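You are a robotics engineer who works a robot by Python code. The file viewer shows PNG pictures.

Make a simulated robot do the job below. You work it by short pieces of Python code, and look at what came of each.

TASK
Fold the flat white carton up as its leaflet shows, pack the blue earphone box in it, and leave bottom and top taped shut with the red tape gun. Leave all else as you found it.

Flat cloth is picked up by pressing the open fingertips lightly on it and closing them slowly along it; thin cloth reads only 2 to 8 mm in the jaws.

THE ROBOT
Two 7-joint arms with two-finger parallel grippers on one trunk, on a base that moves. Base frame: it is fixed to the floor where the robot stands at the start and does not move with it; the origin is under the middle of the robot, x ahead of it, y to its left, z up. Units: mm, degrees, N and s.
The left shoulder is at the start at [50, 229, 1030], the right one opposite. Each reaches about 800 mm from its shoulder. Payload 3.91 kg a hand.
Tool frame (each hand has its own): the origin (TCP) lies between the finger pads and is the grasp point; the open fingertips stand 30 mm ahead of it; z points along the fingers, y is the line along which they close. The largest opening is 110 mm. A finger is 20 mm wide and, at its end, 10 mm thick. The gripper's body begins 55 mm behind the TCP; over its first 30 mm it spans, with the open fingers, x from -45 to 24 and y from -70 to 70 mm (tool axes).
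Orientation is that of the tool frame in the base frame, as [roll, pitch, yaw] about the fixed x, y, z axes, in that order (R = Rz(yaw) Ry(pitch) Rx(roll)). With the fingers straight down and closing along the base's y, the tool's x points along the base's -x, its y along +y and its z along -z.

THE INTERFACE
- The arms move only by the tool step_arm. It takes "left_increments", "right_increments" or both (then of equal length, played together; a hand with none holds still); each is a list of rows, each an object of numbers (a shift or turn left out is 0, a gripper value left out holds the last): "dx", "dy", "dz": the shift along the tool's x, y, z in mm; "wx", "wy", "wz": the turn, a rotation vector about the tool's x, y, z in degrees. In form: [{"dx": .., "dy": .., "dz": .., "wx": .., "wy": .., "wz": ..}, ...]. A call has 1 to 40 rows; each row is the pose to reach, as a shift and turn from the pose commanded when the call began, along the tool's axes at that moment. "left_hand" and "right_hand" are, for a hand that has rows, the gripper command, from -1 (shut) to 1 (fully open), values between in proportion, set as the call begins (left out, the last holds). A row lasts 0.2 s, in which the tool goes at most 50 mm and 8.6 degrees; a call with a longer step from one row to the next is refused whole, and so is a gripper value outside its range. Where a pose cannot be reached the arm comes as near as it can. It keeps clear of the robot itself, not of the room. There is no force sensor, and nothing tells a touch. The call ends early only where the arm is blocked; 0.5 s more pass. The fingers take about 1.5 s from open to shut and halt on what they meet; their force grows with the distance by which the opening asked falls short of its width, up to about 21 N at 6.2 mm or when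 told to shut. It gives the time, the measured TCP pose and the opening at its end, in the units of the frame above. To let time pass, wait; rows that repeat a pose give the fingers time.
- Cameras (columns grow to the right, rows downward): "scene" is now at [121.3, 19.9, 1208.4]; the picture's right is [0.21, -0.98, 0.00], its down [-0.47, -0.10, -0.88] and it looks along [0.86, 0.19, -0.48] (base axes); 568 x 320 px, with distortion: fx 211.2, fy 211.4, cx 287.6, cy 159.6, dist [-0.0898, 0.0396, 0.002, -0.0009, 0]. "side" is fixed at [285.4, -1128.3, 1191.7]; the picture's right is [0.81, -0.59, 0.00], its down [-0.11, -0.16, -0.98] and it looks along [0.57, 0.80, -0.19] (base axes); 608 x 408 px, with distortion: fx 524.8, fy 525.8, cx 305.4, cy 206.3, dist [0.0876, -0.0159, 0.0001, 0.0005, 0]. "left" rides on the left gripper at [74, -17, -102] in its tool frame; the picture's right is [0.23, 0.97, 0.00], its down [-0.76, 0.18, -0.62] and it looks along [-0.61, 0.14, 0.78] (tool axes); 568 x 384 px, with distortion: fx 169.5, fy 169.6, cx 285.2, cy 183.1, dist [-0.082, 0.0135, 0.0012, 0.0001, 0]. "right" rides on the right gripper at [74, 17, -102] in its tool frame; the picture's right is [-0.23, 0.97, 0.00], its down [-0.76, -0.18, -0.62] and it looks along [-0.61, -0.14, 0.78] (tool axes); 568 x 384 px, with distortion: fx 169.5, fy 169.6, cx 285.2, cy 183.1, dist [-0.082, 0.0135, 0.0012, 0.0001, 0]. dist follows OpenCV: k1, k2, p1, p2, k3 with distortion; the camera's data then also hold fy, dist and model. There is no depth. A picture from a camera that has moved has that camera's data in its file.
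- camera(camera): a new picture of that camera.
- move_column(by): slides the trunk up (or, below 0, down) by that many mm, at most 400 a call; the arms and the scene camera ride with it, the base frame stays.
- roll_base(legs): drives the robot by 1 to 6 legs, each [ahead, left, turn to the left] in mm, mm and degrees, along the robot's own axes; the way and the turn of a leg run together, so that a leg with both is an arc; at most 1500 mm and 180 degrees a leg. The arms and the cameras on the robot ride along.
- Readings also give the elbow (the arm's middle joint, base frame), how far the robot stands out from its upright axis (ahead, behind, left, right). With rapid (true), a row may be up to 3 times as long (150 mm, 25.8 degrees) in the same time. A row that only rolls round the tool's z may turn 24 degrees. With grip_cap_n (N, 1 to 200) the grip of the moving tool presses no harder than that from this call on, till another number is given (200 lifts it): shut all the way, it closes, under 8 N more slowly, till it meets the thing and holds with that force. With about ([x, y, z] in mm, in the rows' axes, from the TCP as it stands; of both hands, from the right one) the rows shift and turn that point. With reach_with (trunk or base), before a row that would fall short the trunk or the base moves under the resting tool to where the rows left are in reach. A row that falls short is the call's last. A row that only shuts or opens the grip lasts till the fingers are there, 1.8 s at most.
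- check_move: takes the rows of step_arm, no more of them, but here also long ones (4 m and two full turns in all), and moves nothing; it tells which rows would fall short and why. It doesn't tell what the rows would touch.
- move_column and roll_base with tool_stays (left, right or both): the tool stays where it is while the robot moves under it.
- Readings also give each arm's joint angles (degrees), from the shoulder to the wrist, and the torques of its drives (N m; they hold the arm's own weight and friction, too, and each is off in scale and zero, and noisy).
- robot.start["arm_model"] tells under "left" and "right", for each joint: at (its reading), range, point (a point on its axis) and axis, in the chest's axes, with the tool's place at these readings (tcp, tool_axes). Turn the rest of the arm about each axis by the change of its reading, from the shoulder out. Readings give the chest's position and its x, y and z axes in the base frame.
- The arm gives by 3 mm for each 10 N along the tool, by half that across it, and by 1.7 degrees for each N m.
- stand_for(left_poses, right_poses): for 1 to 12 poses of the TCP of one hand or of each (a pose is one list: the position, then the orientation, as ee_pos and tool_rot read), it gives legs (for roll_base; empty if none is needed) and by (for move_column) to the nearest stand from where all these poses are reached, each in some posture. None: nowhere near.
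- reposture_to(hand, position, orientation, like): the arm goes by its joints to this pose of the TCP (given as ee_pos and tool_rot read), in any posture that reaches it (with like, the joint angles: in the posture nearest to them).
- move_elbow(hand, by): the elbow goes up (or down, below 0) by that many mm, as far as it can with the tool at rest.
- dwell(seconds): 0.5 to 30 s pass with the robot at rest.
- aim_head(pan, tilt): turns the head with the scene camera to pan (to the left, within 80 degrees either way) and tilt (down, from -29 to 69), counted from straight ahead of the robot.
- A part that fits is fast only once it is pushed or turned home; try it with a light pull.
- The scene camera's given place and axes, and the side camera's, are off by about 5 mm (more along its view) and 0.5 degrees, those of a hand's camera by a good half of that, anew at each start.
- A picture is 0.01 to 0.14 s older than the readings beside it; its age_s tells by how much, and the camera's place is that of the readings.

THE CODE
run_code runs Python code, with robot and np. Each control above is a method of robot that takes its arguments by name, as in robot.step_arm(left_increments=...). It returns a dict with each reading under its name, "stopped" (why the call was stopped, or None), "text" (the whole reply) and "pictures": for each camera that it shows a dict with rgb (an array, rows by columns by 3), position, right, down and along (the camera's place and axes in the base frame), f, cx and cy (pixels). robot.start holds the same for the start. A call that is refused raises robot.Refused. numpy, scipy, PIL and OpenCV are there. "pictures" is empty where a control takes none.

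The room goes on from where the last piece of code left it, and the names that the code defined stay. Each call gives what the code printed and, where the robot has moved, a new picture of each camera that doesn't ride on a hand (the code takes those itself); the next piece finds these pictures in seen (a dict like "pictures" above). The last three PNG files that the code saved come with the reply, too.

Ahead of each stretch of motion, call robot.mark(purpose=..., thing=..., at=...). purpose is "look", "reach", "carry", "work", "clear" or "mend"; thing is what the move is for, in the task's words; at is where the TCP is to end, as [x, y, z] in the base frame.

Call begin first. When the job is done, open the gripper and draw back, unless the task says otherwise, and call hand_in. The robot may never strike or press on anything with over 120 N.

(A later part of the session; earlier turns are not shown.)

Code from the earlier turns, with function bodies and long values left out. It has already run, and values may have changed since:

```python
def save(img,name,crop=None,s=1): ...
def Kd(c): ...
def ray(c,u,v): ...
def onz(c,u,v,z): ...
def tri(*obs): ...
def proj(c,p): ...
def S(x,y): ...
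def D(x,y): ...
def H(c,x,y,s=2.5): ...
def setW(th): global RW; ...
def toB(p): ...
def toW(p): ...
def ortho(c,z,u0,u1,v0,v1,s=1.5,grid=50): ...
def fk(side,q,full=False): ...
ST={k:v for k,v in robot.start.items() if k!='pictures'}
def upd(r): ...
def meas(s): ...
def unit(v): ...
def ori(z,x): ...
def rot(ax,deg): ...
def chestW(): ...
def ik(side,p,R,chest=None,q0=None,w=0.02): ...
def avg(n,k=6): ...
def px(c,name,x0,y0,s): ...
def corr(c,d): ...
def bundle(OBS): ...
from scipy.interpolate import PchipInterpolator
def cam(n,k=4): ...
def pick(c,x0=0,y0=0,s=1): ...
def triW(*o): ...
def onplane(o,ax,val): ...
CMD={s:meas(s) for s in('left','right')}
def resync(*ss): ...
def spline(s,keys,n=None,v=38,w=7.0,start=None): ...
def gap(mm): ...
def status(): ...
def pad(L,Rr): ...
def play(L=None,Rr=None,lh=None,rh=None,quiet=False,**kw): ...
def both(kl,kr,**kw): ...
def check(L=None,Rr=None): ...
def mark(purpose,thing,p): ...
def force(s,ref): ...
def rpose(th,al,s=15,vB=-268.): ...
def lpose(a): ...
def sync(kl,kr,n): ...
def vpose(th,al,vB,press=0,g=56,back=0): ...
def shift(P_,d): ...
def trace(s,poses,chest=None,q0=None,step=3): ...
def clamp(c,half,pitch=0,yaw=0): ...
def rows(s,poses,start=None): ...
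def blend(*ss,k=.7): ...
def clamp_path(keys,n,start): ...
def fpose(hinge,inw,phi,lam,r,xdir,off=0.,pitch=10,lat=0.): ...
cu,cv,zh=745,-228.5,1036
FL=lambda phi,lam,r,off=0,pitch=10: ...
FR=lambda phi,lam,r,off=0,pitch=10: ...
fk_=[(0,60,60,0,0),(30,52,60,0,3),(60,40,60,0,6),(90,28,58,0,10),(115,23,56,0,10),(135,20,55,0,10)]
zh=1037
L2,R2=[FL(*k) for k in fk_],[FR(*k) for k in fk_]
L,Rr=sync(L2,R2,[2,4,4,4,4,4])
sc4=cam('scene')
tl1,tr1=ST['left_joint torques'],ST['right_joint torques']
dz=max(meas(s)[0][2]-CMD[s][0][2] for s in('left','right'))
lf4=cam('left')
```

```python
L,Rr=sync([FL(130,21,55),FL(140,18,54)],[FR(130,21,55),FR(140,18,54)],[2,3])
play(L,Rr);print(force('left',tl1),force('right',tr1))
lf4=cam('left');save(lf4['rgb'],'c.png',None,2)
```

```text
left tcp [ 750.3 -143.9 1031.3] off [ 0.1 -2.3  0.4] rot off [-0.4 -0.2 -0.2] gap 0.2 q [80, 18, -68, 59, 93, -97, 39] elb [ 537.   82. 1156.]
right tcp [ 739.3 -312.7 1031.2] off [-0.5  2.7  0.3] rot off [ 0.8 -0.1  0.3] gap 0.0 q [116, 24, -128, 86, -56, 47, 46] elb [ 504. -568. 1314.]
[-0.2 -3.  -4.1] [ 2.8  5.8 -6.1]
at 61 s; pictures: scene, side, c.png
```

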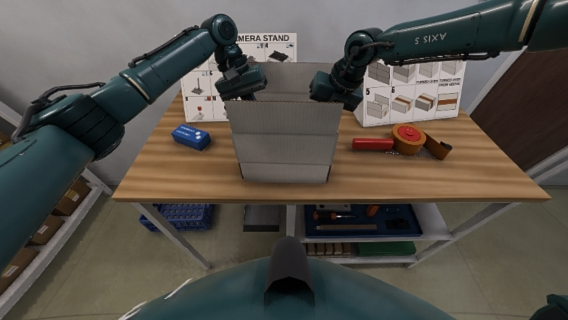

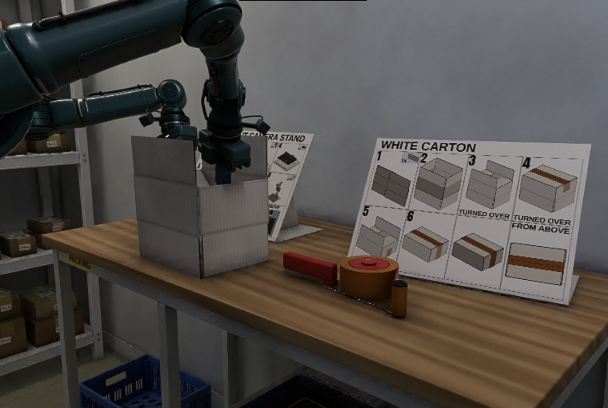

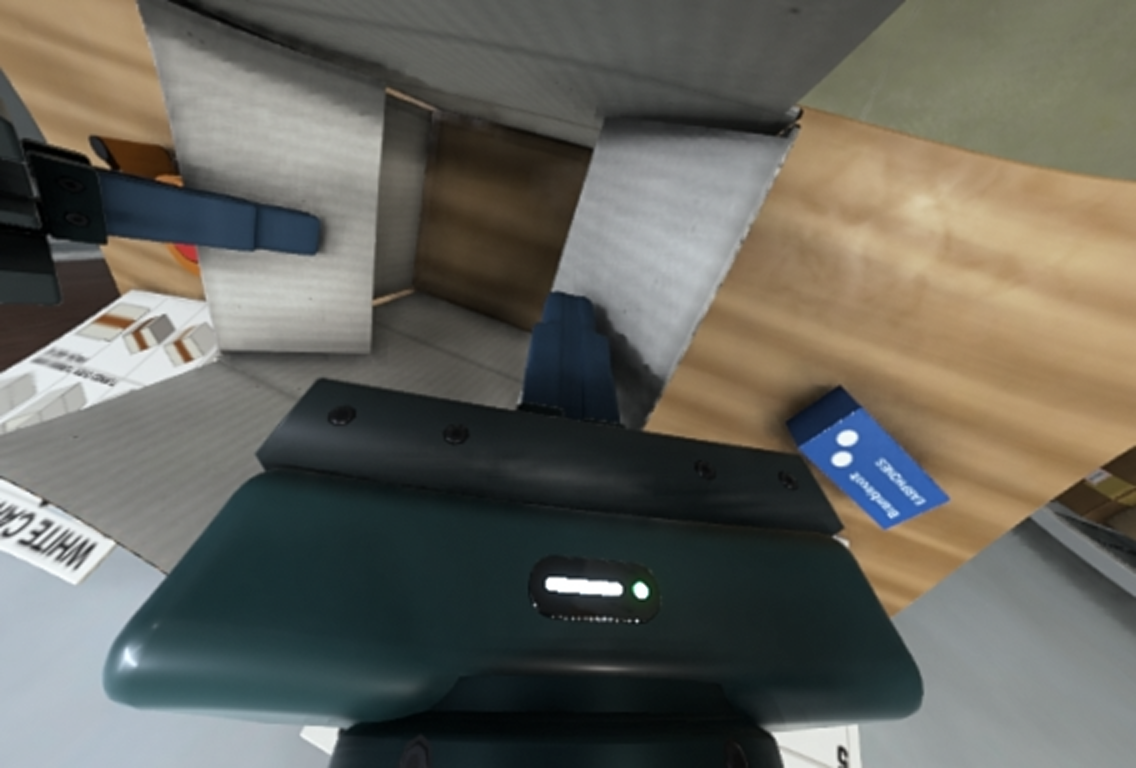

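```python
kl=[FL(115,22,56),FL(88,26,58,3),(np.array([750,-140,1130.]),FL(88,22,58)[1])]
kr=[FR(115,22,56),FR(88,26,58,3),(np.array([740,-317,1130.]),FR(88,22,58)[1])]
mark('clear','short bottom flaps of the carton',kr[-1][0])
play(*sync(kl,kr,[2,3,3]))
lf4=cam('left');save(lf4['rgb'],'c.png',None,2.5);sd4=cam('side');sc4=cam('scene');rt4=cam('right')
save(sd4['rgb'],'a.png',(100,100,300,290),5);save(rt4['rgb'],'b.png',None,2.5)
```

```text
left tcp [ 750.1 -141.9 1129.8] off [ 0.1 -1.9 -0.2] rot off [ 0.1  0.3 -0. ] gap 0.2 q [88, 17, -62, 56, 97, -106, 41] elb [ 545.   76. 1200.]
right tcp [ 738.7 -317.4 1129.3] off [-1.3 -0.4 -0.7] rot off [ 0.2 -0.3  0.3] gap 0.0 q [122, 28, -121, 84, -50, 57, 43] elb [ 482. -588. 1342.]
at 63 s; pictures: scene, side, c.png, a.png, b.png
```

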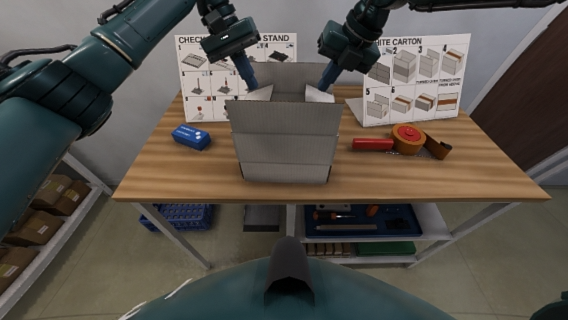

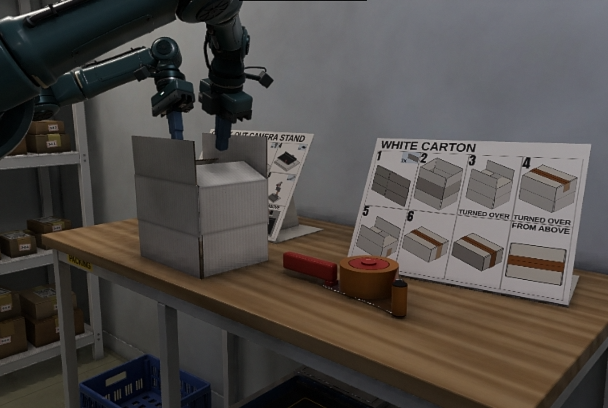

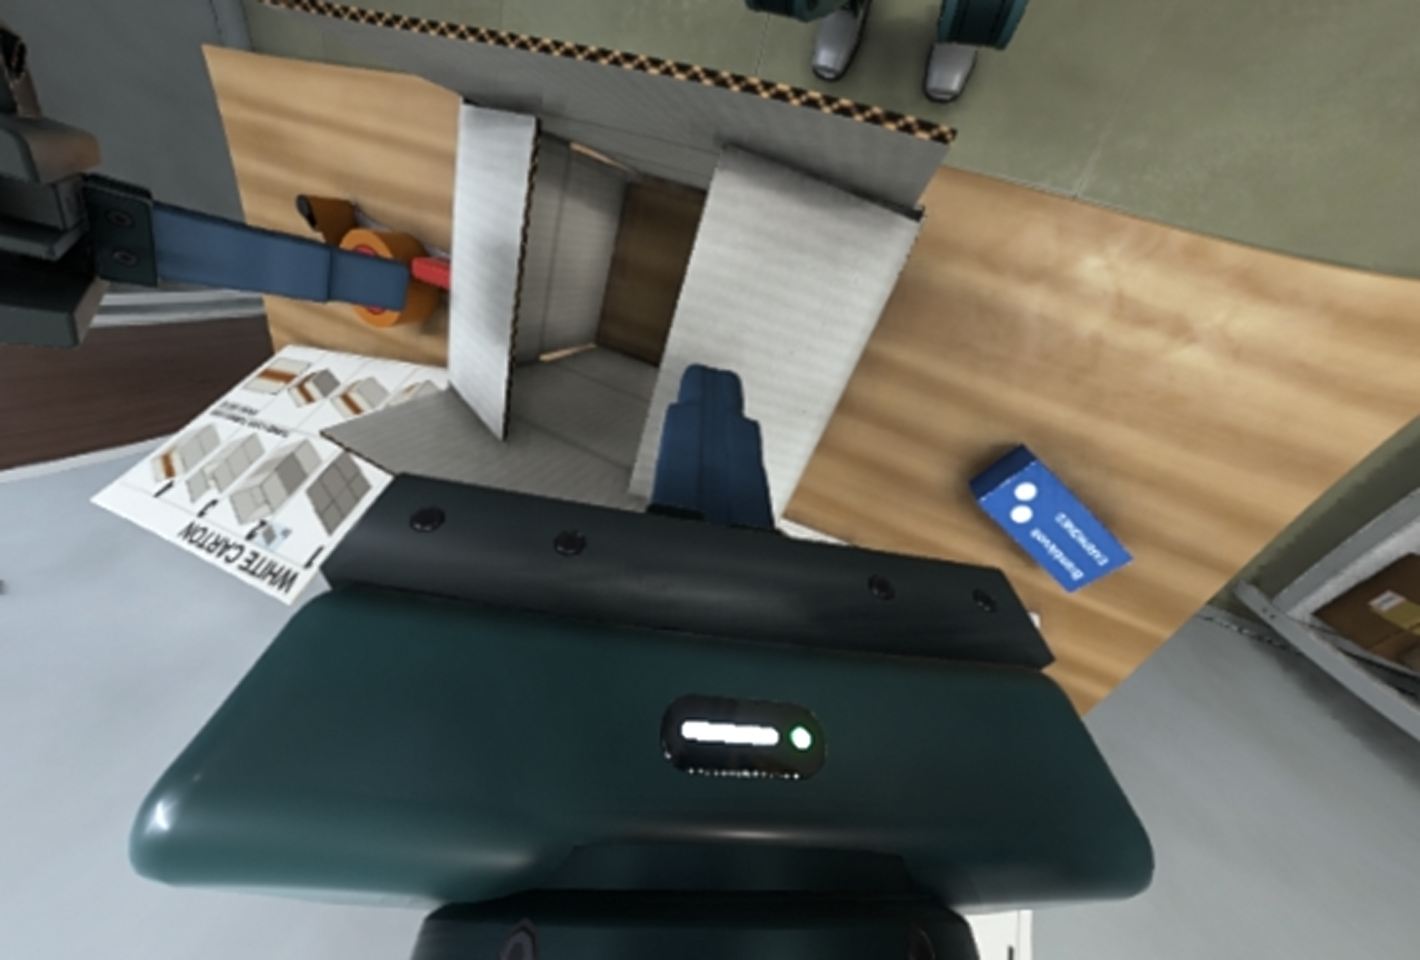

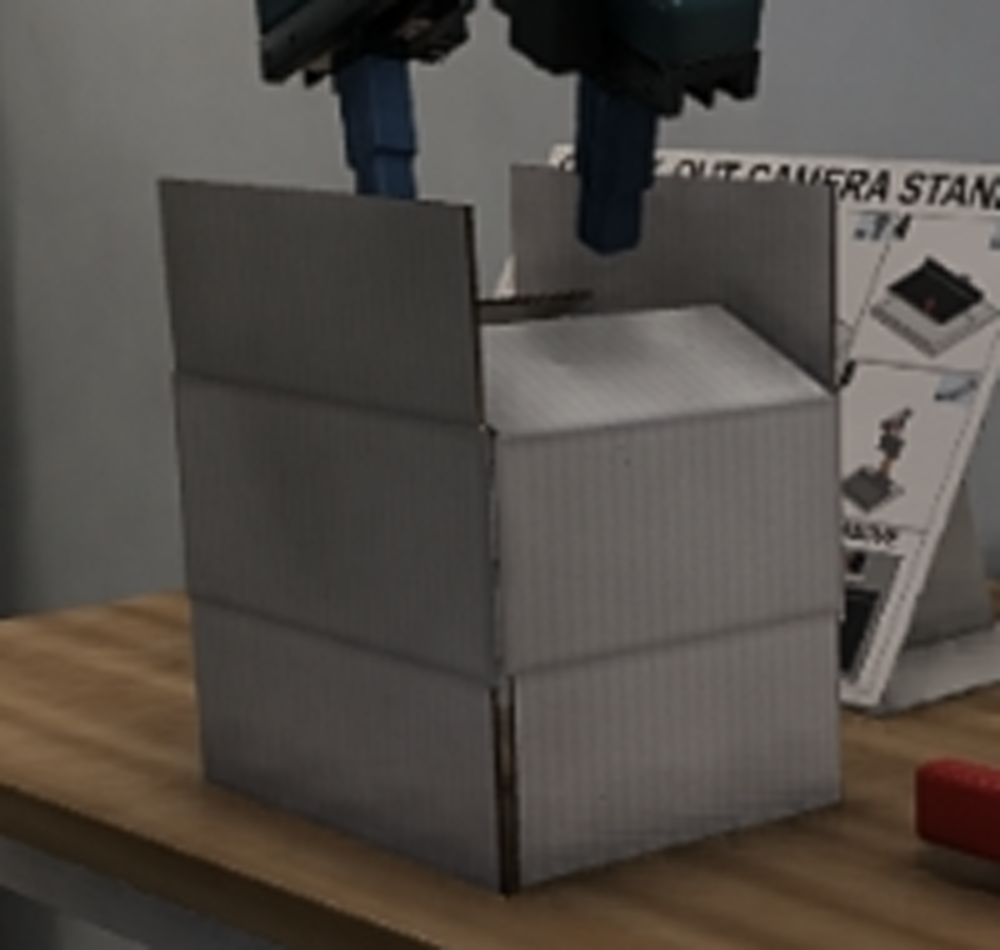

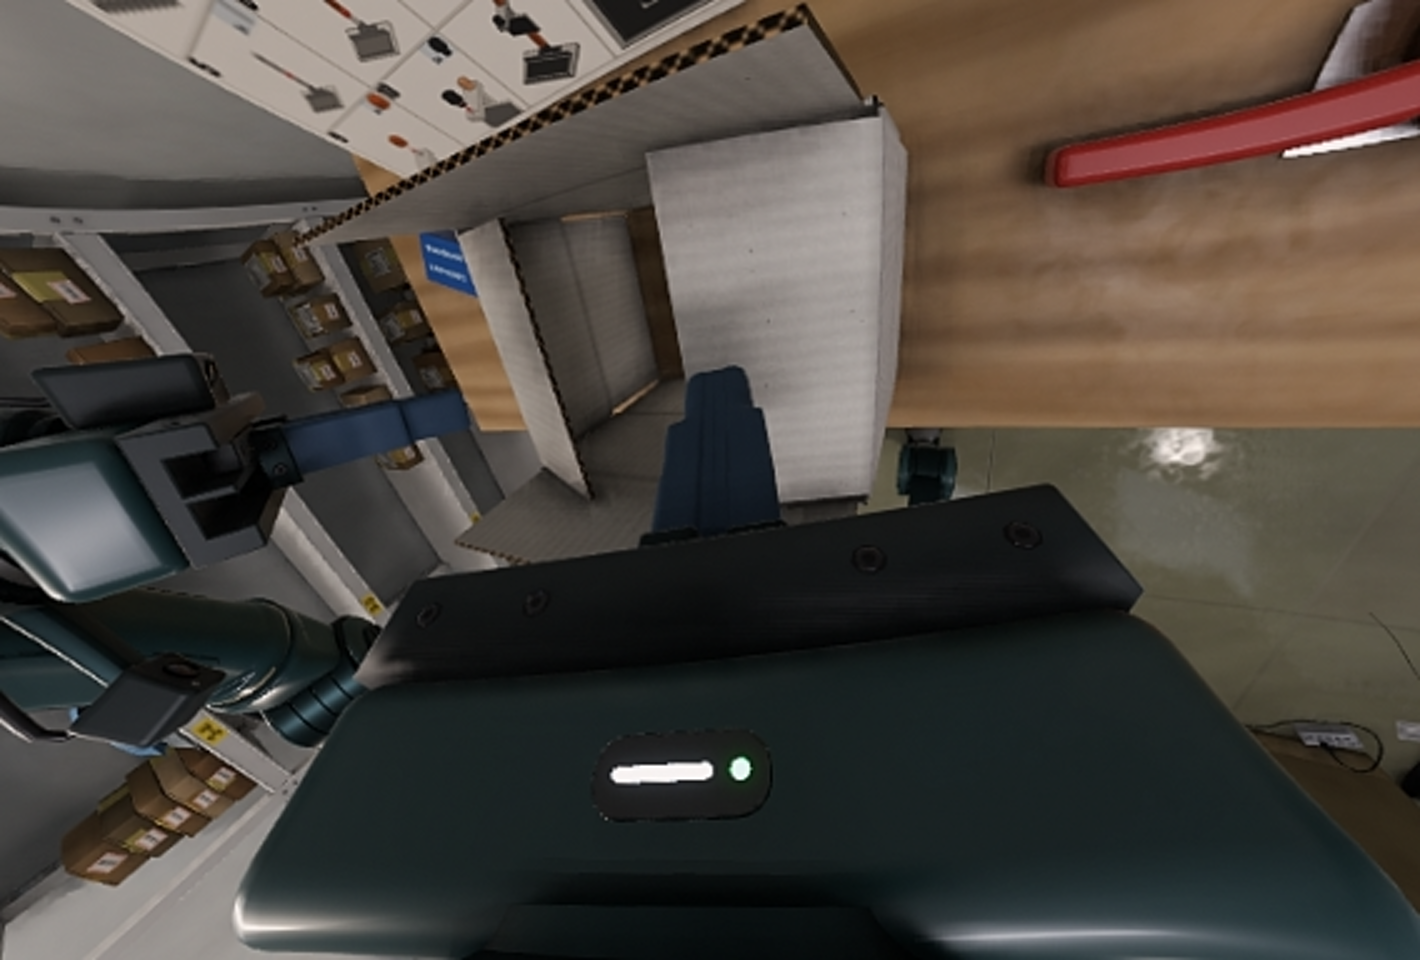

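```python
l=pick(lf4,0,0,2.5);r_=pick(rt4,0,0,2.5);d=pick(sd4,100,100,5)
print('R flap far tip',triW(l(505,438),r_(647,153),d(718,307)))
print('R flap far hinge',triW(l(448,381),r_(878,116),d(835,392)))
print('R flap near hinge',triW(l(463,102),r_(866,496),d(495,437)))
print('L flap near tip',triW(l(722,145),r_(592,497)))
print('L flap far tip',triW(l(630,495),r_(502,219),d(594,293)))
print('L flap near hinge',triW(l(920,220),r_(543,468)))
print('near long top L',triW(l(955,134),r_(457,542),d(159,179)))
print('far long top R',triW(l(321,431),r_(804,10),d(835,188)))
print('far long top L',triW(r_(296,243),d(511,163)))
print('near long top R',onplane(d(468,205),2,1120))
print('bottom',onplane(d(206,778),2,850),onplane(d(506,893),2,850),onplane(d(842,798),2,850))
```

```text
R flap far tip (array([ 827.5, -278.9, 1065. ]), [0.6, 0.6, 0.7])
R flap far hinge (array([ 822.2, -357.7, 1034.8]), [1.4, 2.0, 0.9])
R flap near hinge (array([ 656.7, -342.5, 1034.1]), [1.8, 1.3, 1.0])
L flap near tip (array([ 664.6, -179.9, 1066.3]), [0.5, 0.5])
L flap far tip (array([ 826.9, -192.6, 1066.1]), [2.4, 2.8, 0.8])
L flap near hinge (array([ 667.4, -102.1, 1036.2]), [3.0, 3.0])
near long top L (array([ 661.6, -105.6, 1121.8]), [1.3, 1.2, 1.0])
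far long top R (array([ 829.3, -353.3, 1121.1]), [0.4, 0.8, 0.5])
far long top L (array([ 837.8, -122. , 1123. ]), [0.6, 0.6])
near long top R [ 674.1 -307.5 1120. ]
bottom [ 665.6 -102.7  850. ] [ 653.4 -340.   850. ] [ 831.5 -349.   850. ]
at 63 s; pictures: none, as the robot has not moved
```

```python
blend()
Y=rot([0,0,1],-4.5)
HL=[748,-109.5,1034.5];HR=[740,-350,1034.5]
FL=lambda phi,lam,r,off=0,pitch=10:fpose(HL,Y@[0,-1,0],phi,lam,r,Y@[-1,0,0],off,pitch)
FR=lambda phi,lam,r,off=0,pitch=10:fpose(HR,Y@[0,1,0],phi,lam,r,Y@[1,0,0],off,pitch)
ks=[(75,22,56),(105,20,55),(132,15,54),(148,11,53)]
kl,kr=[FL(*k) for k in ks],[FR(*k) for k in ks]
L,Rr=sync(kl,kr,[3,3,3,3]);t=check(L+[FL(160,7,52)],Rr+[FR(160,7,52)])
if 'every row' in t:
    mark('work','short bottom flaps of the carton',FR(160,7,52)[0])
    play(L,Rr)
    dv=[meas(s)[0][1]-CMD[s][0][1] for s in('left','right')]
    if dv[1]-dv[0]<7.5:
        play(*sync([FL(160,7,52)],[FR(160,7,52)],[3]))
    lf4=cam('left');save(lf4['rgb'],'c.png',None,2)
```

```text
every row is in reach
left tcp [ 751.  -143.5 1025.9] off [ 0.4 -1.7  1.4] rot off [-0.3 -0.4 -0.4] gap 0.2 q [82, 15, -71, 56, 89, -101, 35] elb [ 541.   60. 1165.]
right tcp [ 735.9 -316.2 1025.7] off [-1.4  1.6  1.2] rot off [0.2 0.1 0.1] gap 0.0 q [116, 21, -128, 86, -64, 52, 57] elb [ 511. -556. 1321.]
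left tcp [ 751.3 -134.4 1019.1] off [0.1 0.7 0.1] rot off [-0.1 -0.2 -0.2] gap 0.2 q [82, 14, -73, 56, 87, -102, 36] elb [ 544.   58. 1168.]
right tcp [ 735.5 -324.2 1017.8] off [-1.3  0.3 -1.2] rot off [ 0.1  0.  -0.1] gap 0.0 q [115, 20, -128, 85, -67, 55, 59] elb [ 512. -549. 1318.]
at 67 s; pictures: scene, side, c.png
```

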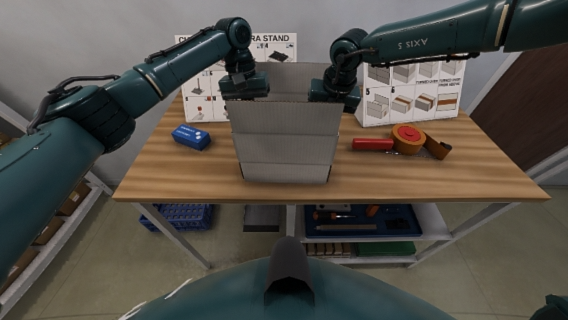

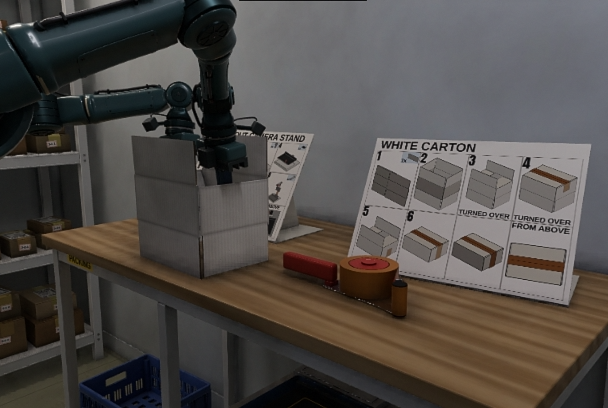

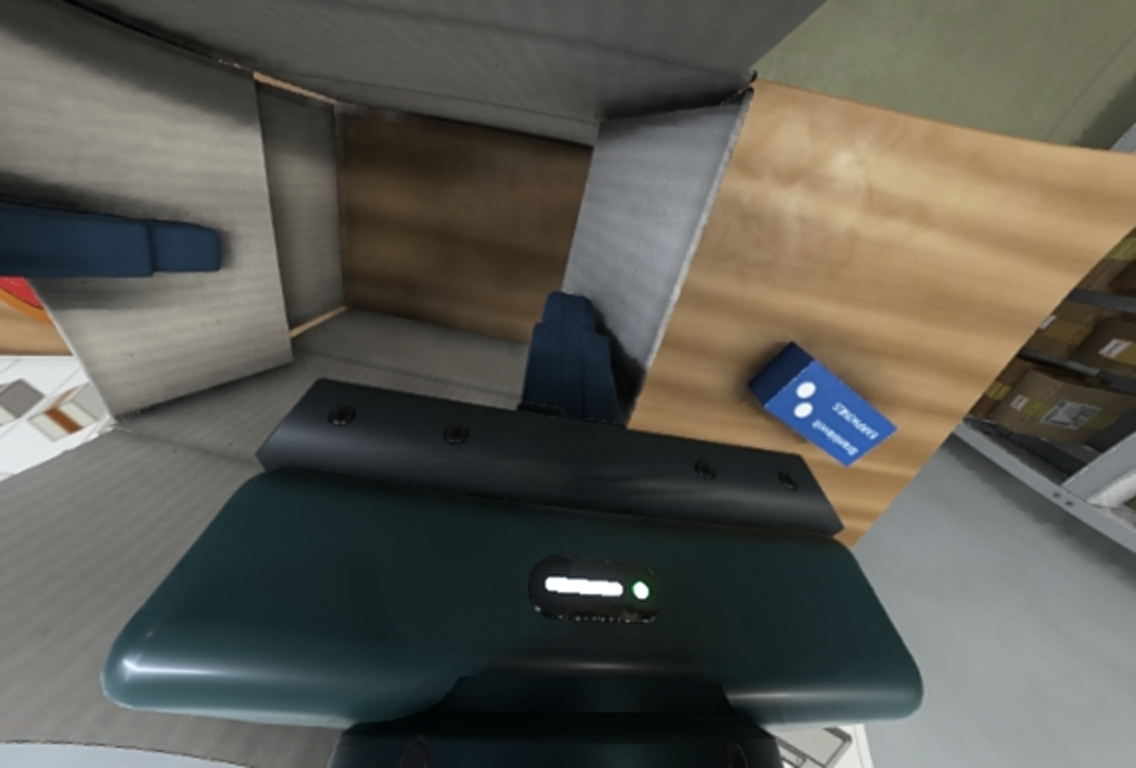

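```python
RN=rot([0,0,1],-2.6)@ori([0,0,-1],[0,-1,0])
kl=[FL(135,12,54),FL(100,16,56,3),(np.array([750,-140,1120.]),FL(88,18,58)[1]),(np.array([745,-100,1175.]),FL(88,25,58)[1]),(np.array([740,-40,1180.]),FL(88,35,58,0,0)[1])]
kr=[FR(135,12,54),FR(100,16,56,3),(np.array([738,-316,1120.]),rot([0,0,1],-10)@FR(88,14,58)[1]),(np.array([705,-285,1172.]),rot([0,0,1],42)@RN),(np.array([657,-228,1168.]),RN)]
L,Rr=sync(kl,kr,[2,3,3,6,7]);t=check(L,Rr)
if 'every row' in t:
    mark('clear','short bottom flaps of the carton',kr[2][0])
    play(L[:8],Rr[:8],quiet=True)
    mark('reach','long bottom flap of the carton',kr[-1][0])
    play(L[8:],Rr[8:],rh=40)
    lf4=cam('left');sd4=cam('side');sc4=cam('scene');rt4=cam('right')
    save(sd4['rgb'],'a.png',(100,100,300,290),5);save(rt4['rgb'],'b.png',None,2.5);save(lf4['rgb'],'c.png',None,2.5)
```

```text
every row is in reach
left tcp [ 740.2  -39.4 1180. ] off [ 0.2  0.6 -0. ] rot off [-0.  -0.4 -0. ] gap 0.2 q [87, 37, -56, 68, 107, -101, 33] elb [ 498.  170. 1201.]
right tcp [ 657.6 -228.3 1167.8] off [ 0.6 -0.3 -0.2] rot off [ 0.   0.3 -0. ] gap 39.9 q [136, 1, -129, 77, -35, 76, 143] elb [ 464. -448. 1417.]
at 73 s; pictures: scene, side, a.png, b.png, c.png
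```

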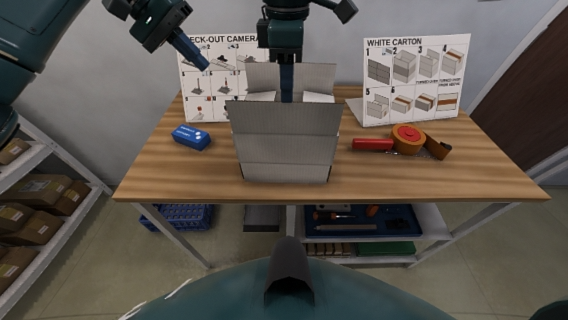

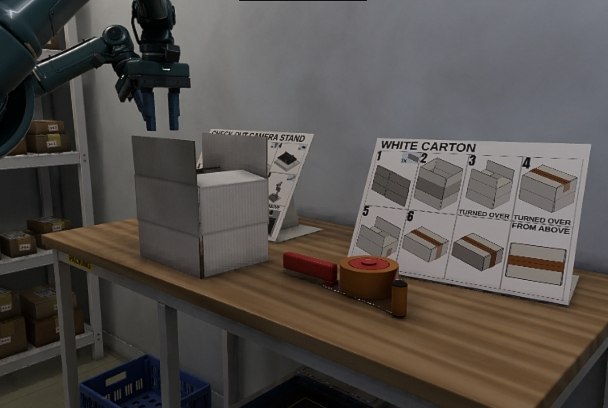

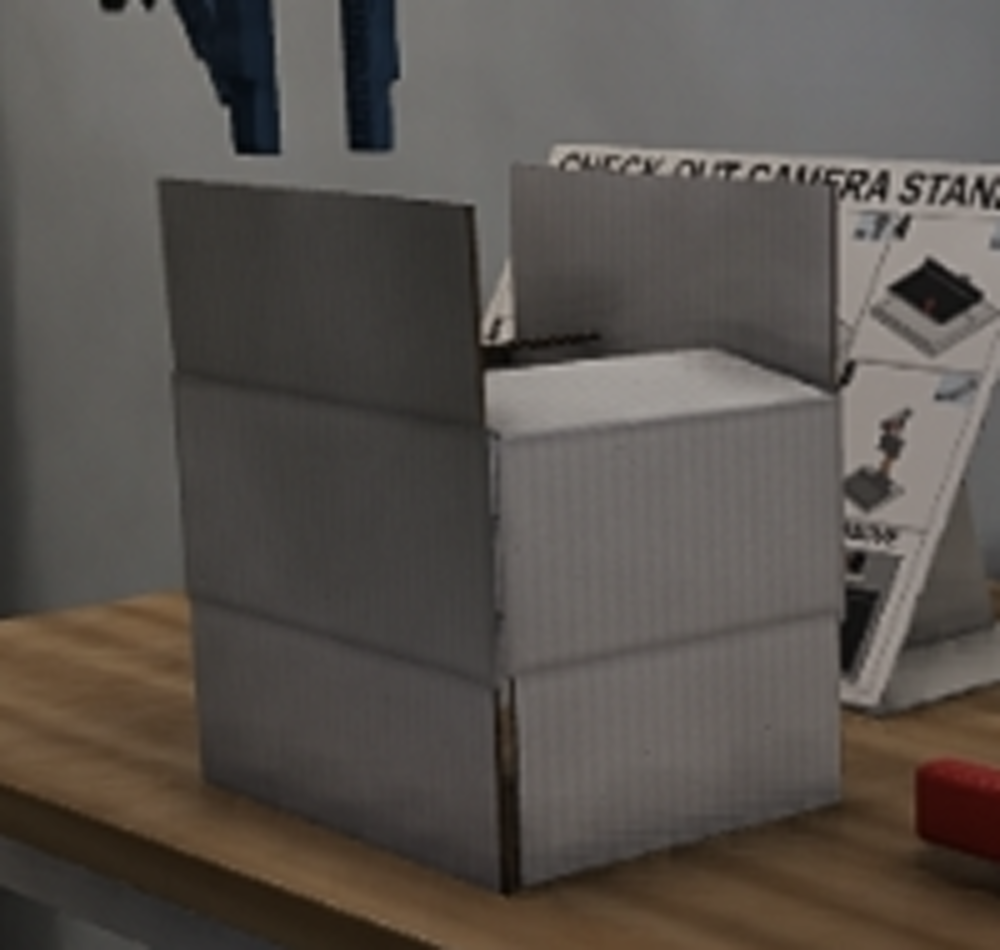

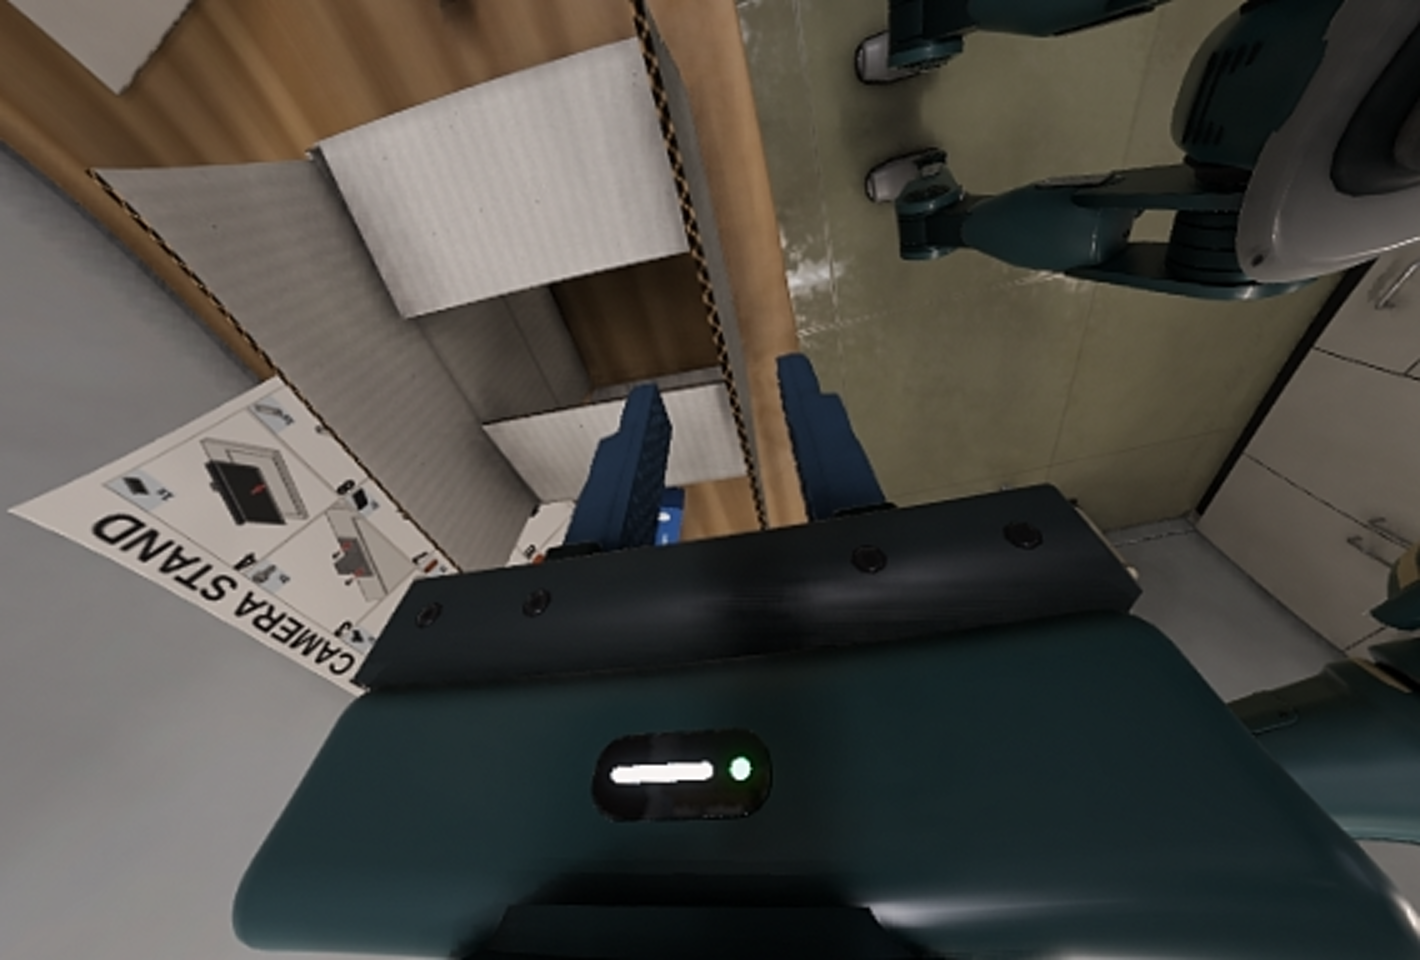

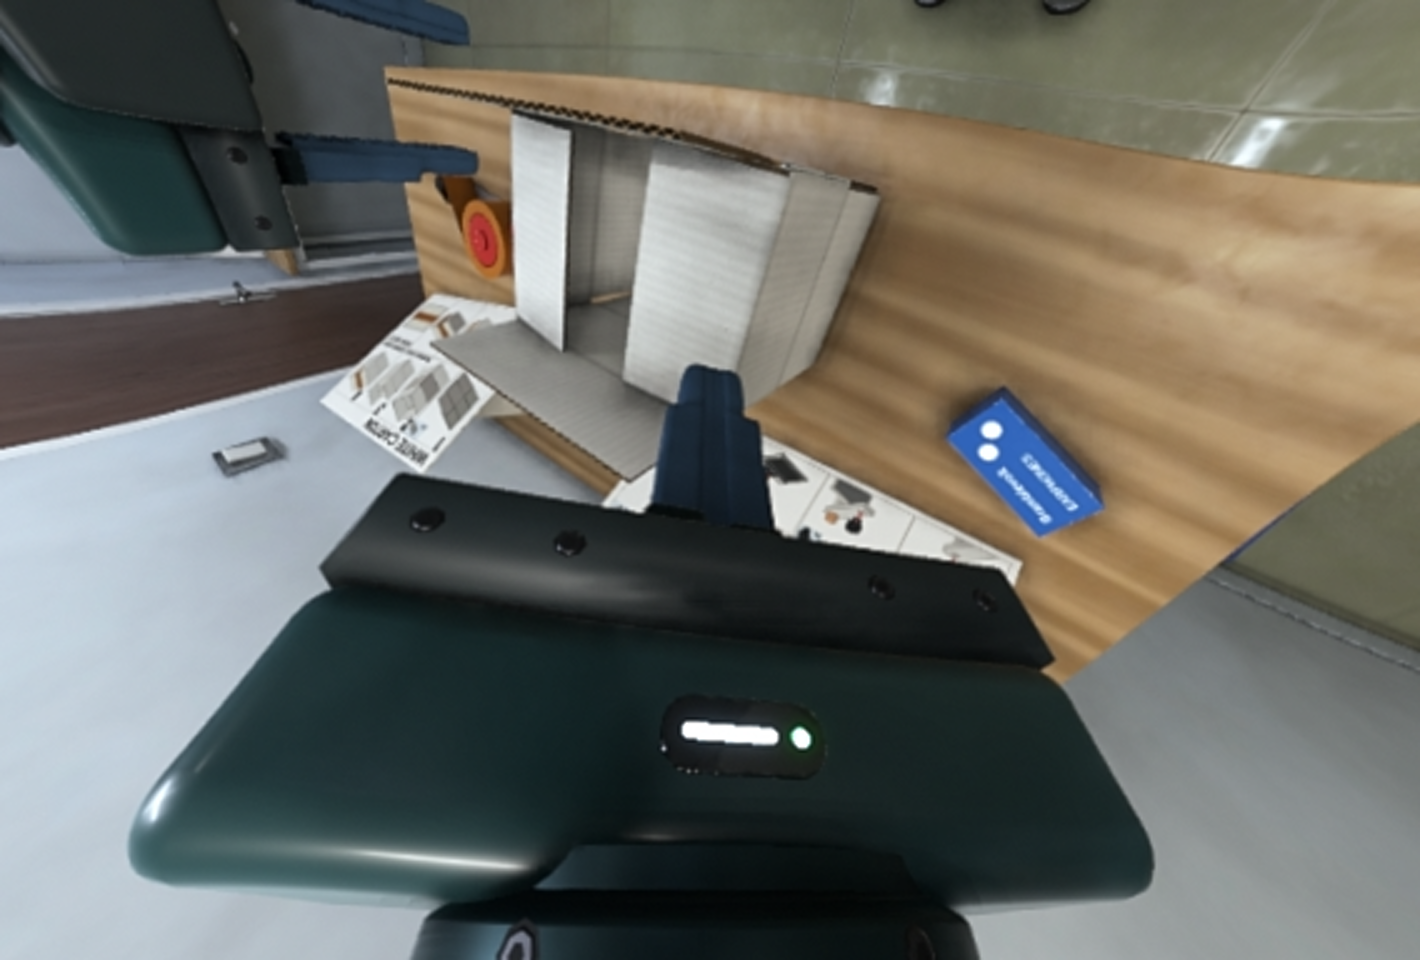

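```python
r_=pick(rt4,0,0,2.5)
print('near flap top',onplane(r_(640,10),2,1121),onplane(r_(712,300),2,1121),onplane(r_(763,525),2,1121))
def frame(psi):
    a=np.radians(psi);return np.array([-np.cos(a),np.sin(a),0]),np.array([np.sin(a),np.cos(a),0])
UP=np.array([0,0,1.])
GA,GB,GC=182,37,-10.5
def gunpose(c,psi,s,z,beta):
    d,h=frame(psi);b_=np.radians(beta);a=d*np.cos(b_)+UP*np.sin(b_);b=-d*np.sin(b_)+UP*np.cos(b_)
    ro=np.array([c[0],c[1],0])+d*s+UP*z
    return ro+GA*a+GB*b+GC*h,ori(h,-a)
run=lambda c,psi,zt:[gunpose(c,psi,*k) for k in[(-136,zt-48,90),(-136,zt,90),(-124,zt+12,75),(-60,zt+12,55),(0,zt+12,45),(60,zt+12,45),(124,zt+12,45),(136,zt-20,45),(136,zt-48,45),(136,zt-48,75)]]
for psi,c,ch in[(28,(750,-265),(189,-228,1200)),(28,(750,-265),(215,-228,1250))]:
    print(psi,c,ch);d,h=frame(psi)
    trace('right',run(c,psi,1040),chest=ch,q0=[80,40,-80,70,-20,60,70],step=1)
    cc=np.array([c[0],c[1],0.])
    P_=[fpose(cc+86*h+UP*1038,-h,phi,lam,r,d,0,pt) for phi,lam,r,pt in[(0,45,62,-20),(45,40,62,-20),(90,35,62,-20)]]
    trace('left',P_,chest=ch,step=1)
    P_=[fpose(cc-86*h+UP*1038,h,phi,lam,r,-d,0,pt) for phi,lam,r,pt in[(0,45,62,0),(45,40,62,0),(90,35,62,0)]]
    trace('right',P_,chest=ch,step=1)
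```

```text
near flap top [ 651.  -333.5 1121. ] [ 654.1 -255.6 1121. ] [ 660.2 -139.5 1121. ]
28 (750, -265) (189, -228, 1200)
right 0 [ 898. -355. 1174.] [ 83.  30. -79.  48. -10.  45.  92.] 0.0 0.0 [ 516. -594. 1170.]
right 1 [ 898. -355. 1222.] [ 89.  30. -81.  48. -12.  45.  97.] 0.0 0.0 [ 518. -594. 1197.]
right 2 [ 845. -327. 1237.] [ 89.  39. -81.  71. -17.  31.  90.] 0.0 0.0 [ 493. -636. 1198.]
right 3 [ 733. -268. 1222.] [ 91.  48. -88. 104. -27.   6.  84.] 0.0 0.0 [ 461. -674. 1206.]
right 4 [ 655. -226. 1207.] [ 99.  48. -99. 122. -20. -12.  69.] 0.0 0.0 [ 459. -674. 1231.]
right 5 [ 602. -198. 1207.] [ 97.  45. -96. 131.  -6. -24.  55.] 0.0 0.0 [ 470. -663. 1228.]
right 6 [ 545. -168. 1207.] [ 91.  38. -90. 140.   2. -39.  45.] 0.0 0.0 [ 494. -634. 1206.]
right 7 [ 534. -162. 1175.] [ 79.  37. -86. 141.  -2. -42.  37.] 0.0 0.0 [ 495. -626. 1151.]
right 8 [ 534. -162. 1147.] [ 69.  37. -84. 140.  -6. -40.  31.] 0.0 0.0 [ 483. -626. 1107.]
right 9 [ 615. -205. 1177.] [ 72.  45. -75. 129.  15. -21.  49.] 0.0 0.0 [ 461. -663. 1133.]
right 9 [ 615. -205. 1177.] [ 72.  45. -75. 129.  15. -21.  49.] 0.0 0.0 [ 461. -663. 1133.]
left 0 [ 795. -158. 1120.] [ 80.  21. -55.  55. 105. -85.  12.] 0.0 0.0 [ 532.   95. 1159.]
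left 1 [ 771. -203. 1108.] [ 79.  20. -59.  65. 100. -80.  20.] 0.0 0.0 [ 532.   91. 1151.]
left 2 [ 760. -225. 1070.] [ 76.  19. -63.  70.  95. -76.  24.] 0.0 0.0 [ 531.   87. 1139.]
left 2 [ 760. -225. 1070.] [ 76.  19. -63.  70.  95. -76.  24.] 0.0 0.0 [ 531.   87. 1139.]
right 0 [ 696. -367. 1121.] [102.  56. -95. 106. -71.  49.  74.] 0.0 0.0 [ 426. -702. 1238.]
right 1 [ 720. -321. 1107.] [ 95.  45. -87.  99. -80.  56.  81.] 0.0 0.0 [ 473. -660. 1222.]
right 2 [ 731. -301. 1069.] [ 90.  38. -86.  94. -86.  60.  83.] 0.0 0.0 [ 495. -633. 1202.]
right 2 [ 731. -301. 1069.] [ 90.  38. -85.  94. -86.  60.  83.] 0.0 0.0 [ 495. -633. 1201.]
28 (750, -265) (215, -228, 1250)
right 0 [ 898. -355. 1174.] [ 76.  35. -78.  58.  -9.  40.  86.] 0.0 0.0 [ 524. -618. 1191.]
right 1 [ 898. -355. 1222.] [ 82.  36. -80.  60. -10.  39.  92.] 0.0 0.0 [ 525. -623. 1217.]
right 2 [ 845. -327. 1237.] [ 82.  43. -79.  80. -15.  26.  84.] 0.0 0.0 [ 502. -656. 1219.]
right 3 [ 733. -268. 1222.] [ 81.  51. -84. 111. -25.   3.  75.] 0.0 0.0 [ 475. -684. 1220.]
right 4 [ 655. -226. 1207.] [ 85.  50. -93. 127. -21. -16.  60.] 0.0 0.0 [ 479. -681. 1229.]
right 5 [ 602. -198. 1207.] [ 82.  46. -92. 136. -12. -28.  47.] 0.0 0.0 [ 493. -666. 1216.]
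right 6 [ 545. -168. 1207.] [ 75.  37. -88. 143.  -7. -43.  37.] 0.0 0.0 [ 514. -630. 1183.]
right 7 [ 534. -162. 1175.] [ 62.  36. -86. 143. -12. -43.  30.] 0.0 0.0 [ 499. -622. 1129.]
right 8 [ 534. -162. 1147.] [ 53.  36. -83. 141. -16. -39.  25.] 0.0 0.0 [ 474. -624. 1093.]
right 9 [ 615. -205. 1177.] [ 57.  45. -72. 132.   6. -22.  46.] 0.0 0.0 [ 464. -663. 1129.]
right 9 [ 615. -205. 1177.] [ 57.  45. -72. 132.   6. -22.  46.] 0.0 0.0 [ 464. -663. 1130.]
left 0 [ 795. -158. 1120.] [ 72.  26. -56.  66. 104. -79.  14.] 0.0 0.0 [ 540.  122. 1172.]
left 1 [ 771. -203. 1108.] [ 72.  24. -60.  75.  98. -74.  23.] 0.0 0.0 [ 543.  113. 1169.]
left 2 [ 760. -225. 1070.] [ 70.  23. -64.  78.  92. -71.  26.] 0.0 0.0 [ 543.  106. 1158.]
left 2 [ 760. -225. 1070.] [ 70.  23. -64.  78.  92. -71.  26.] 0.0 0.0 [ 543.  105. 1158.]
right 0 [ 696. -367. 1121.] [ 97.  60. -97. 113. -78.  43.  77.] 0.0 0.0 [ 438. -714. 1268.]
right 1 [ 720. -321. 1107.] [ 89.  48. -88. 106. -87.  51.  85.] 0.0 0.0 [ 488. -673. 1247.]
right 2 [ 731. -301. 1069.] [ 83.  41. -86. 101. -93.  56.  87.] 0.0 0.0 [ 510. -646. 1223.]
right 2 [ 731. -301. 1069.] [ 83.  41. -85. 101. -94.  56.  87.] 0.0 0.0 [ 510. -646. 1220.]
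at 73 s; pictures: none, as the robot has not moved
```

```python
g=np.array([656.5,-224,1108.])
mark('reach','long bottom flap of the carton',g)
play(None,spline('right',[(g,RN)],v=20),quiet=True)
play(rh=0)
c_a=np.array([745,-229,0.]);c_b=np.array([757,-265,0.])
def yawpose(f,ang):
    M=rot([0,0,1],ang);c=c_a+f*(c_b-c_a);return c+M@(g-c_a)+[0,0,.3],M@RN
K=PchipInterpolator([0,3,12,15,17],[[0,0],[.1,7],[.9,60],[1,67.5],[1,64.6]])(np.arange(1,18))
Rr=[yawpose(*k) for k in K];t=check(None,Rr)
if 'every row' in t and 1<ST['right_finger_gap']<6:
    mark('carry','white carton',Rr[-1][0])
    play(None,Rr)
lf4=cam('left');sd4=cam('side');sc4=cam('scene')
save(sd4['rgb'],'a.png',(100,100,300,290),5);save(sc4['rgb'],'b.png',(190,30,430,205),5);save(lf4['rgb'],'c.png',None,2.5)
```

```text
left tcp [ 740.3  -39.3 1180. ] off [ 0.3  0.7 -0. ] rot off [ 0.1 -0.3  0. ] gap 0.2 q [87, 37, -56, 68, 107, -101, 33] elb [ 501.  173. 1200.]
right tcp [ 656.6 -224.6 1108.4] off [ 0.1 -0.6  0.4] rot off [0.  0.1 0.1] gap 2.8 q [132, 0, -131, 82, -38, 67, 146] elb [ 480. -443. 1399.]
every row is in reach
left tcp [ 740.2  -39.2 1180. ] off [ 0.2  0.8 -0. ] rot off [ 0.1 -0.3  0. ] gap 0.2 q [87, 37, -56, 68, 107, -101, 33] elb [ 497.  171. 1202.]
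right tcp [ 715.5 -343.3 1107. ] off [ 1.  -0.5 -1.3] rot off [-0.  -0.1  0. ] gap 2.8 q [121, 20, -122, 78, -56, 78, 74] elb [ 498. -547. 1348.]
at 79 s; pictures: scene, side, a.png, b.png, c.png
```

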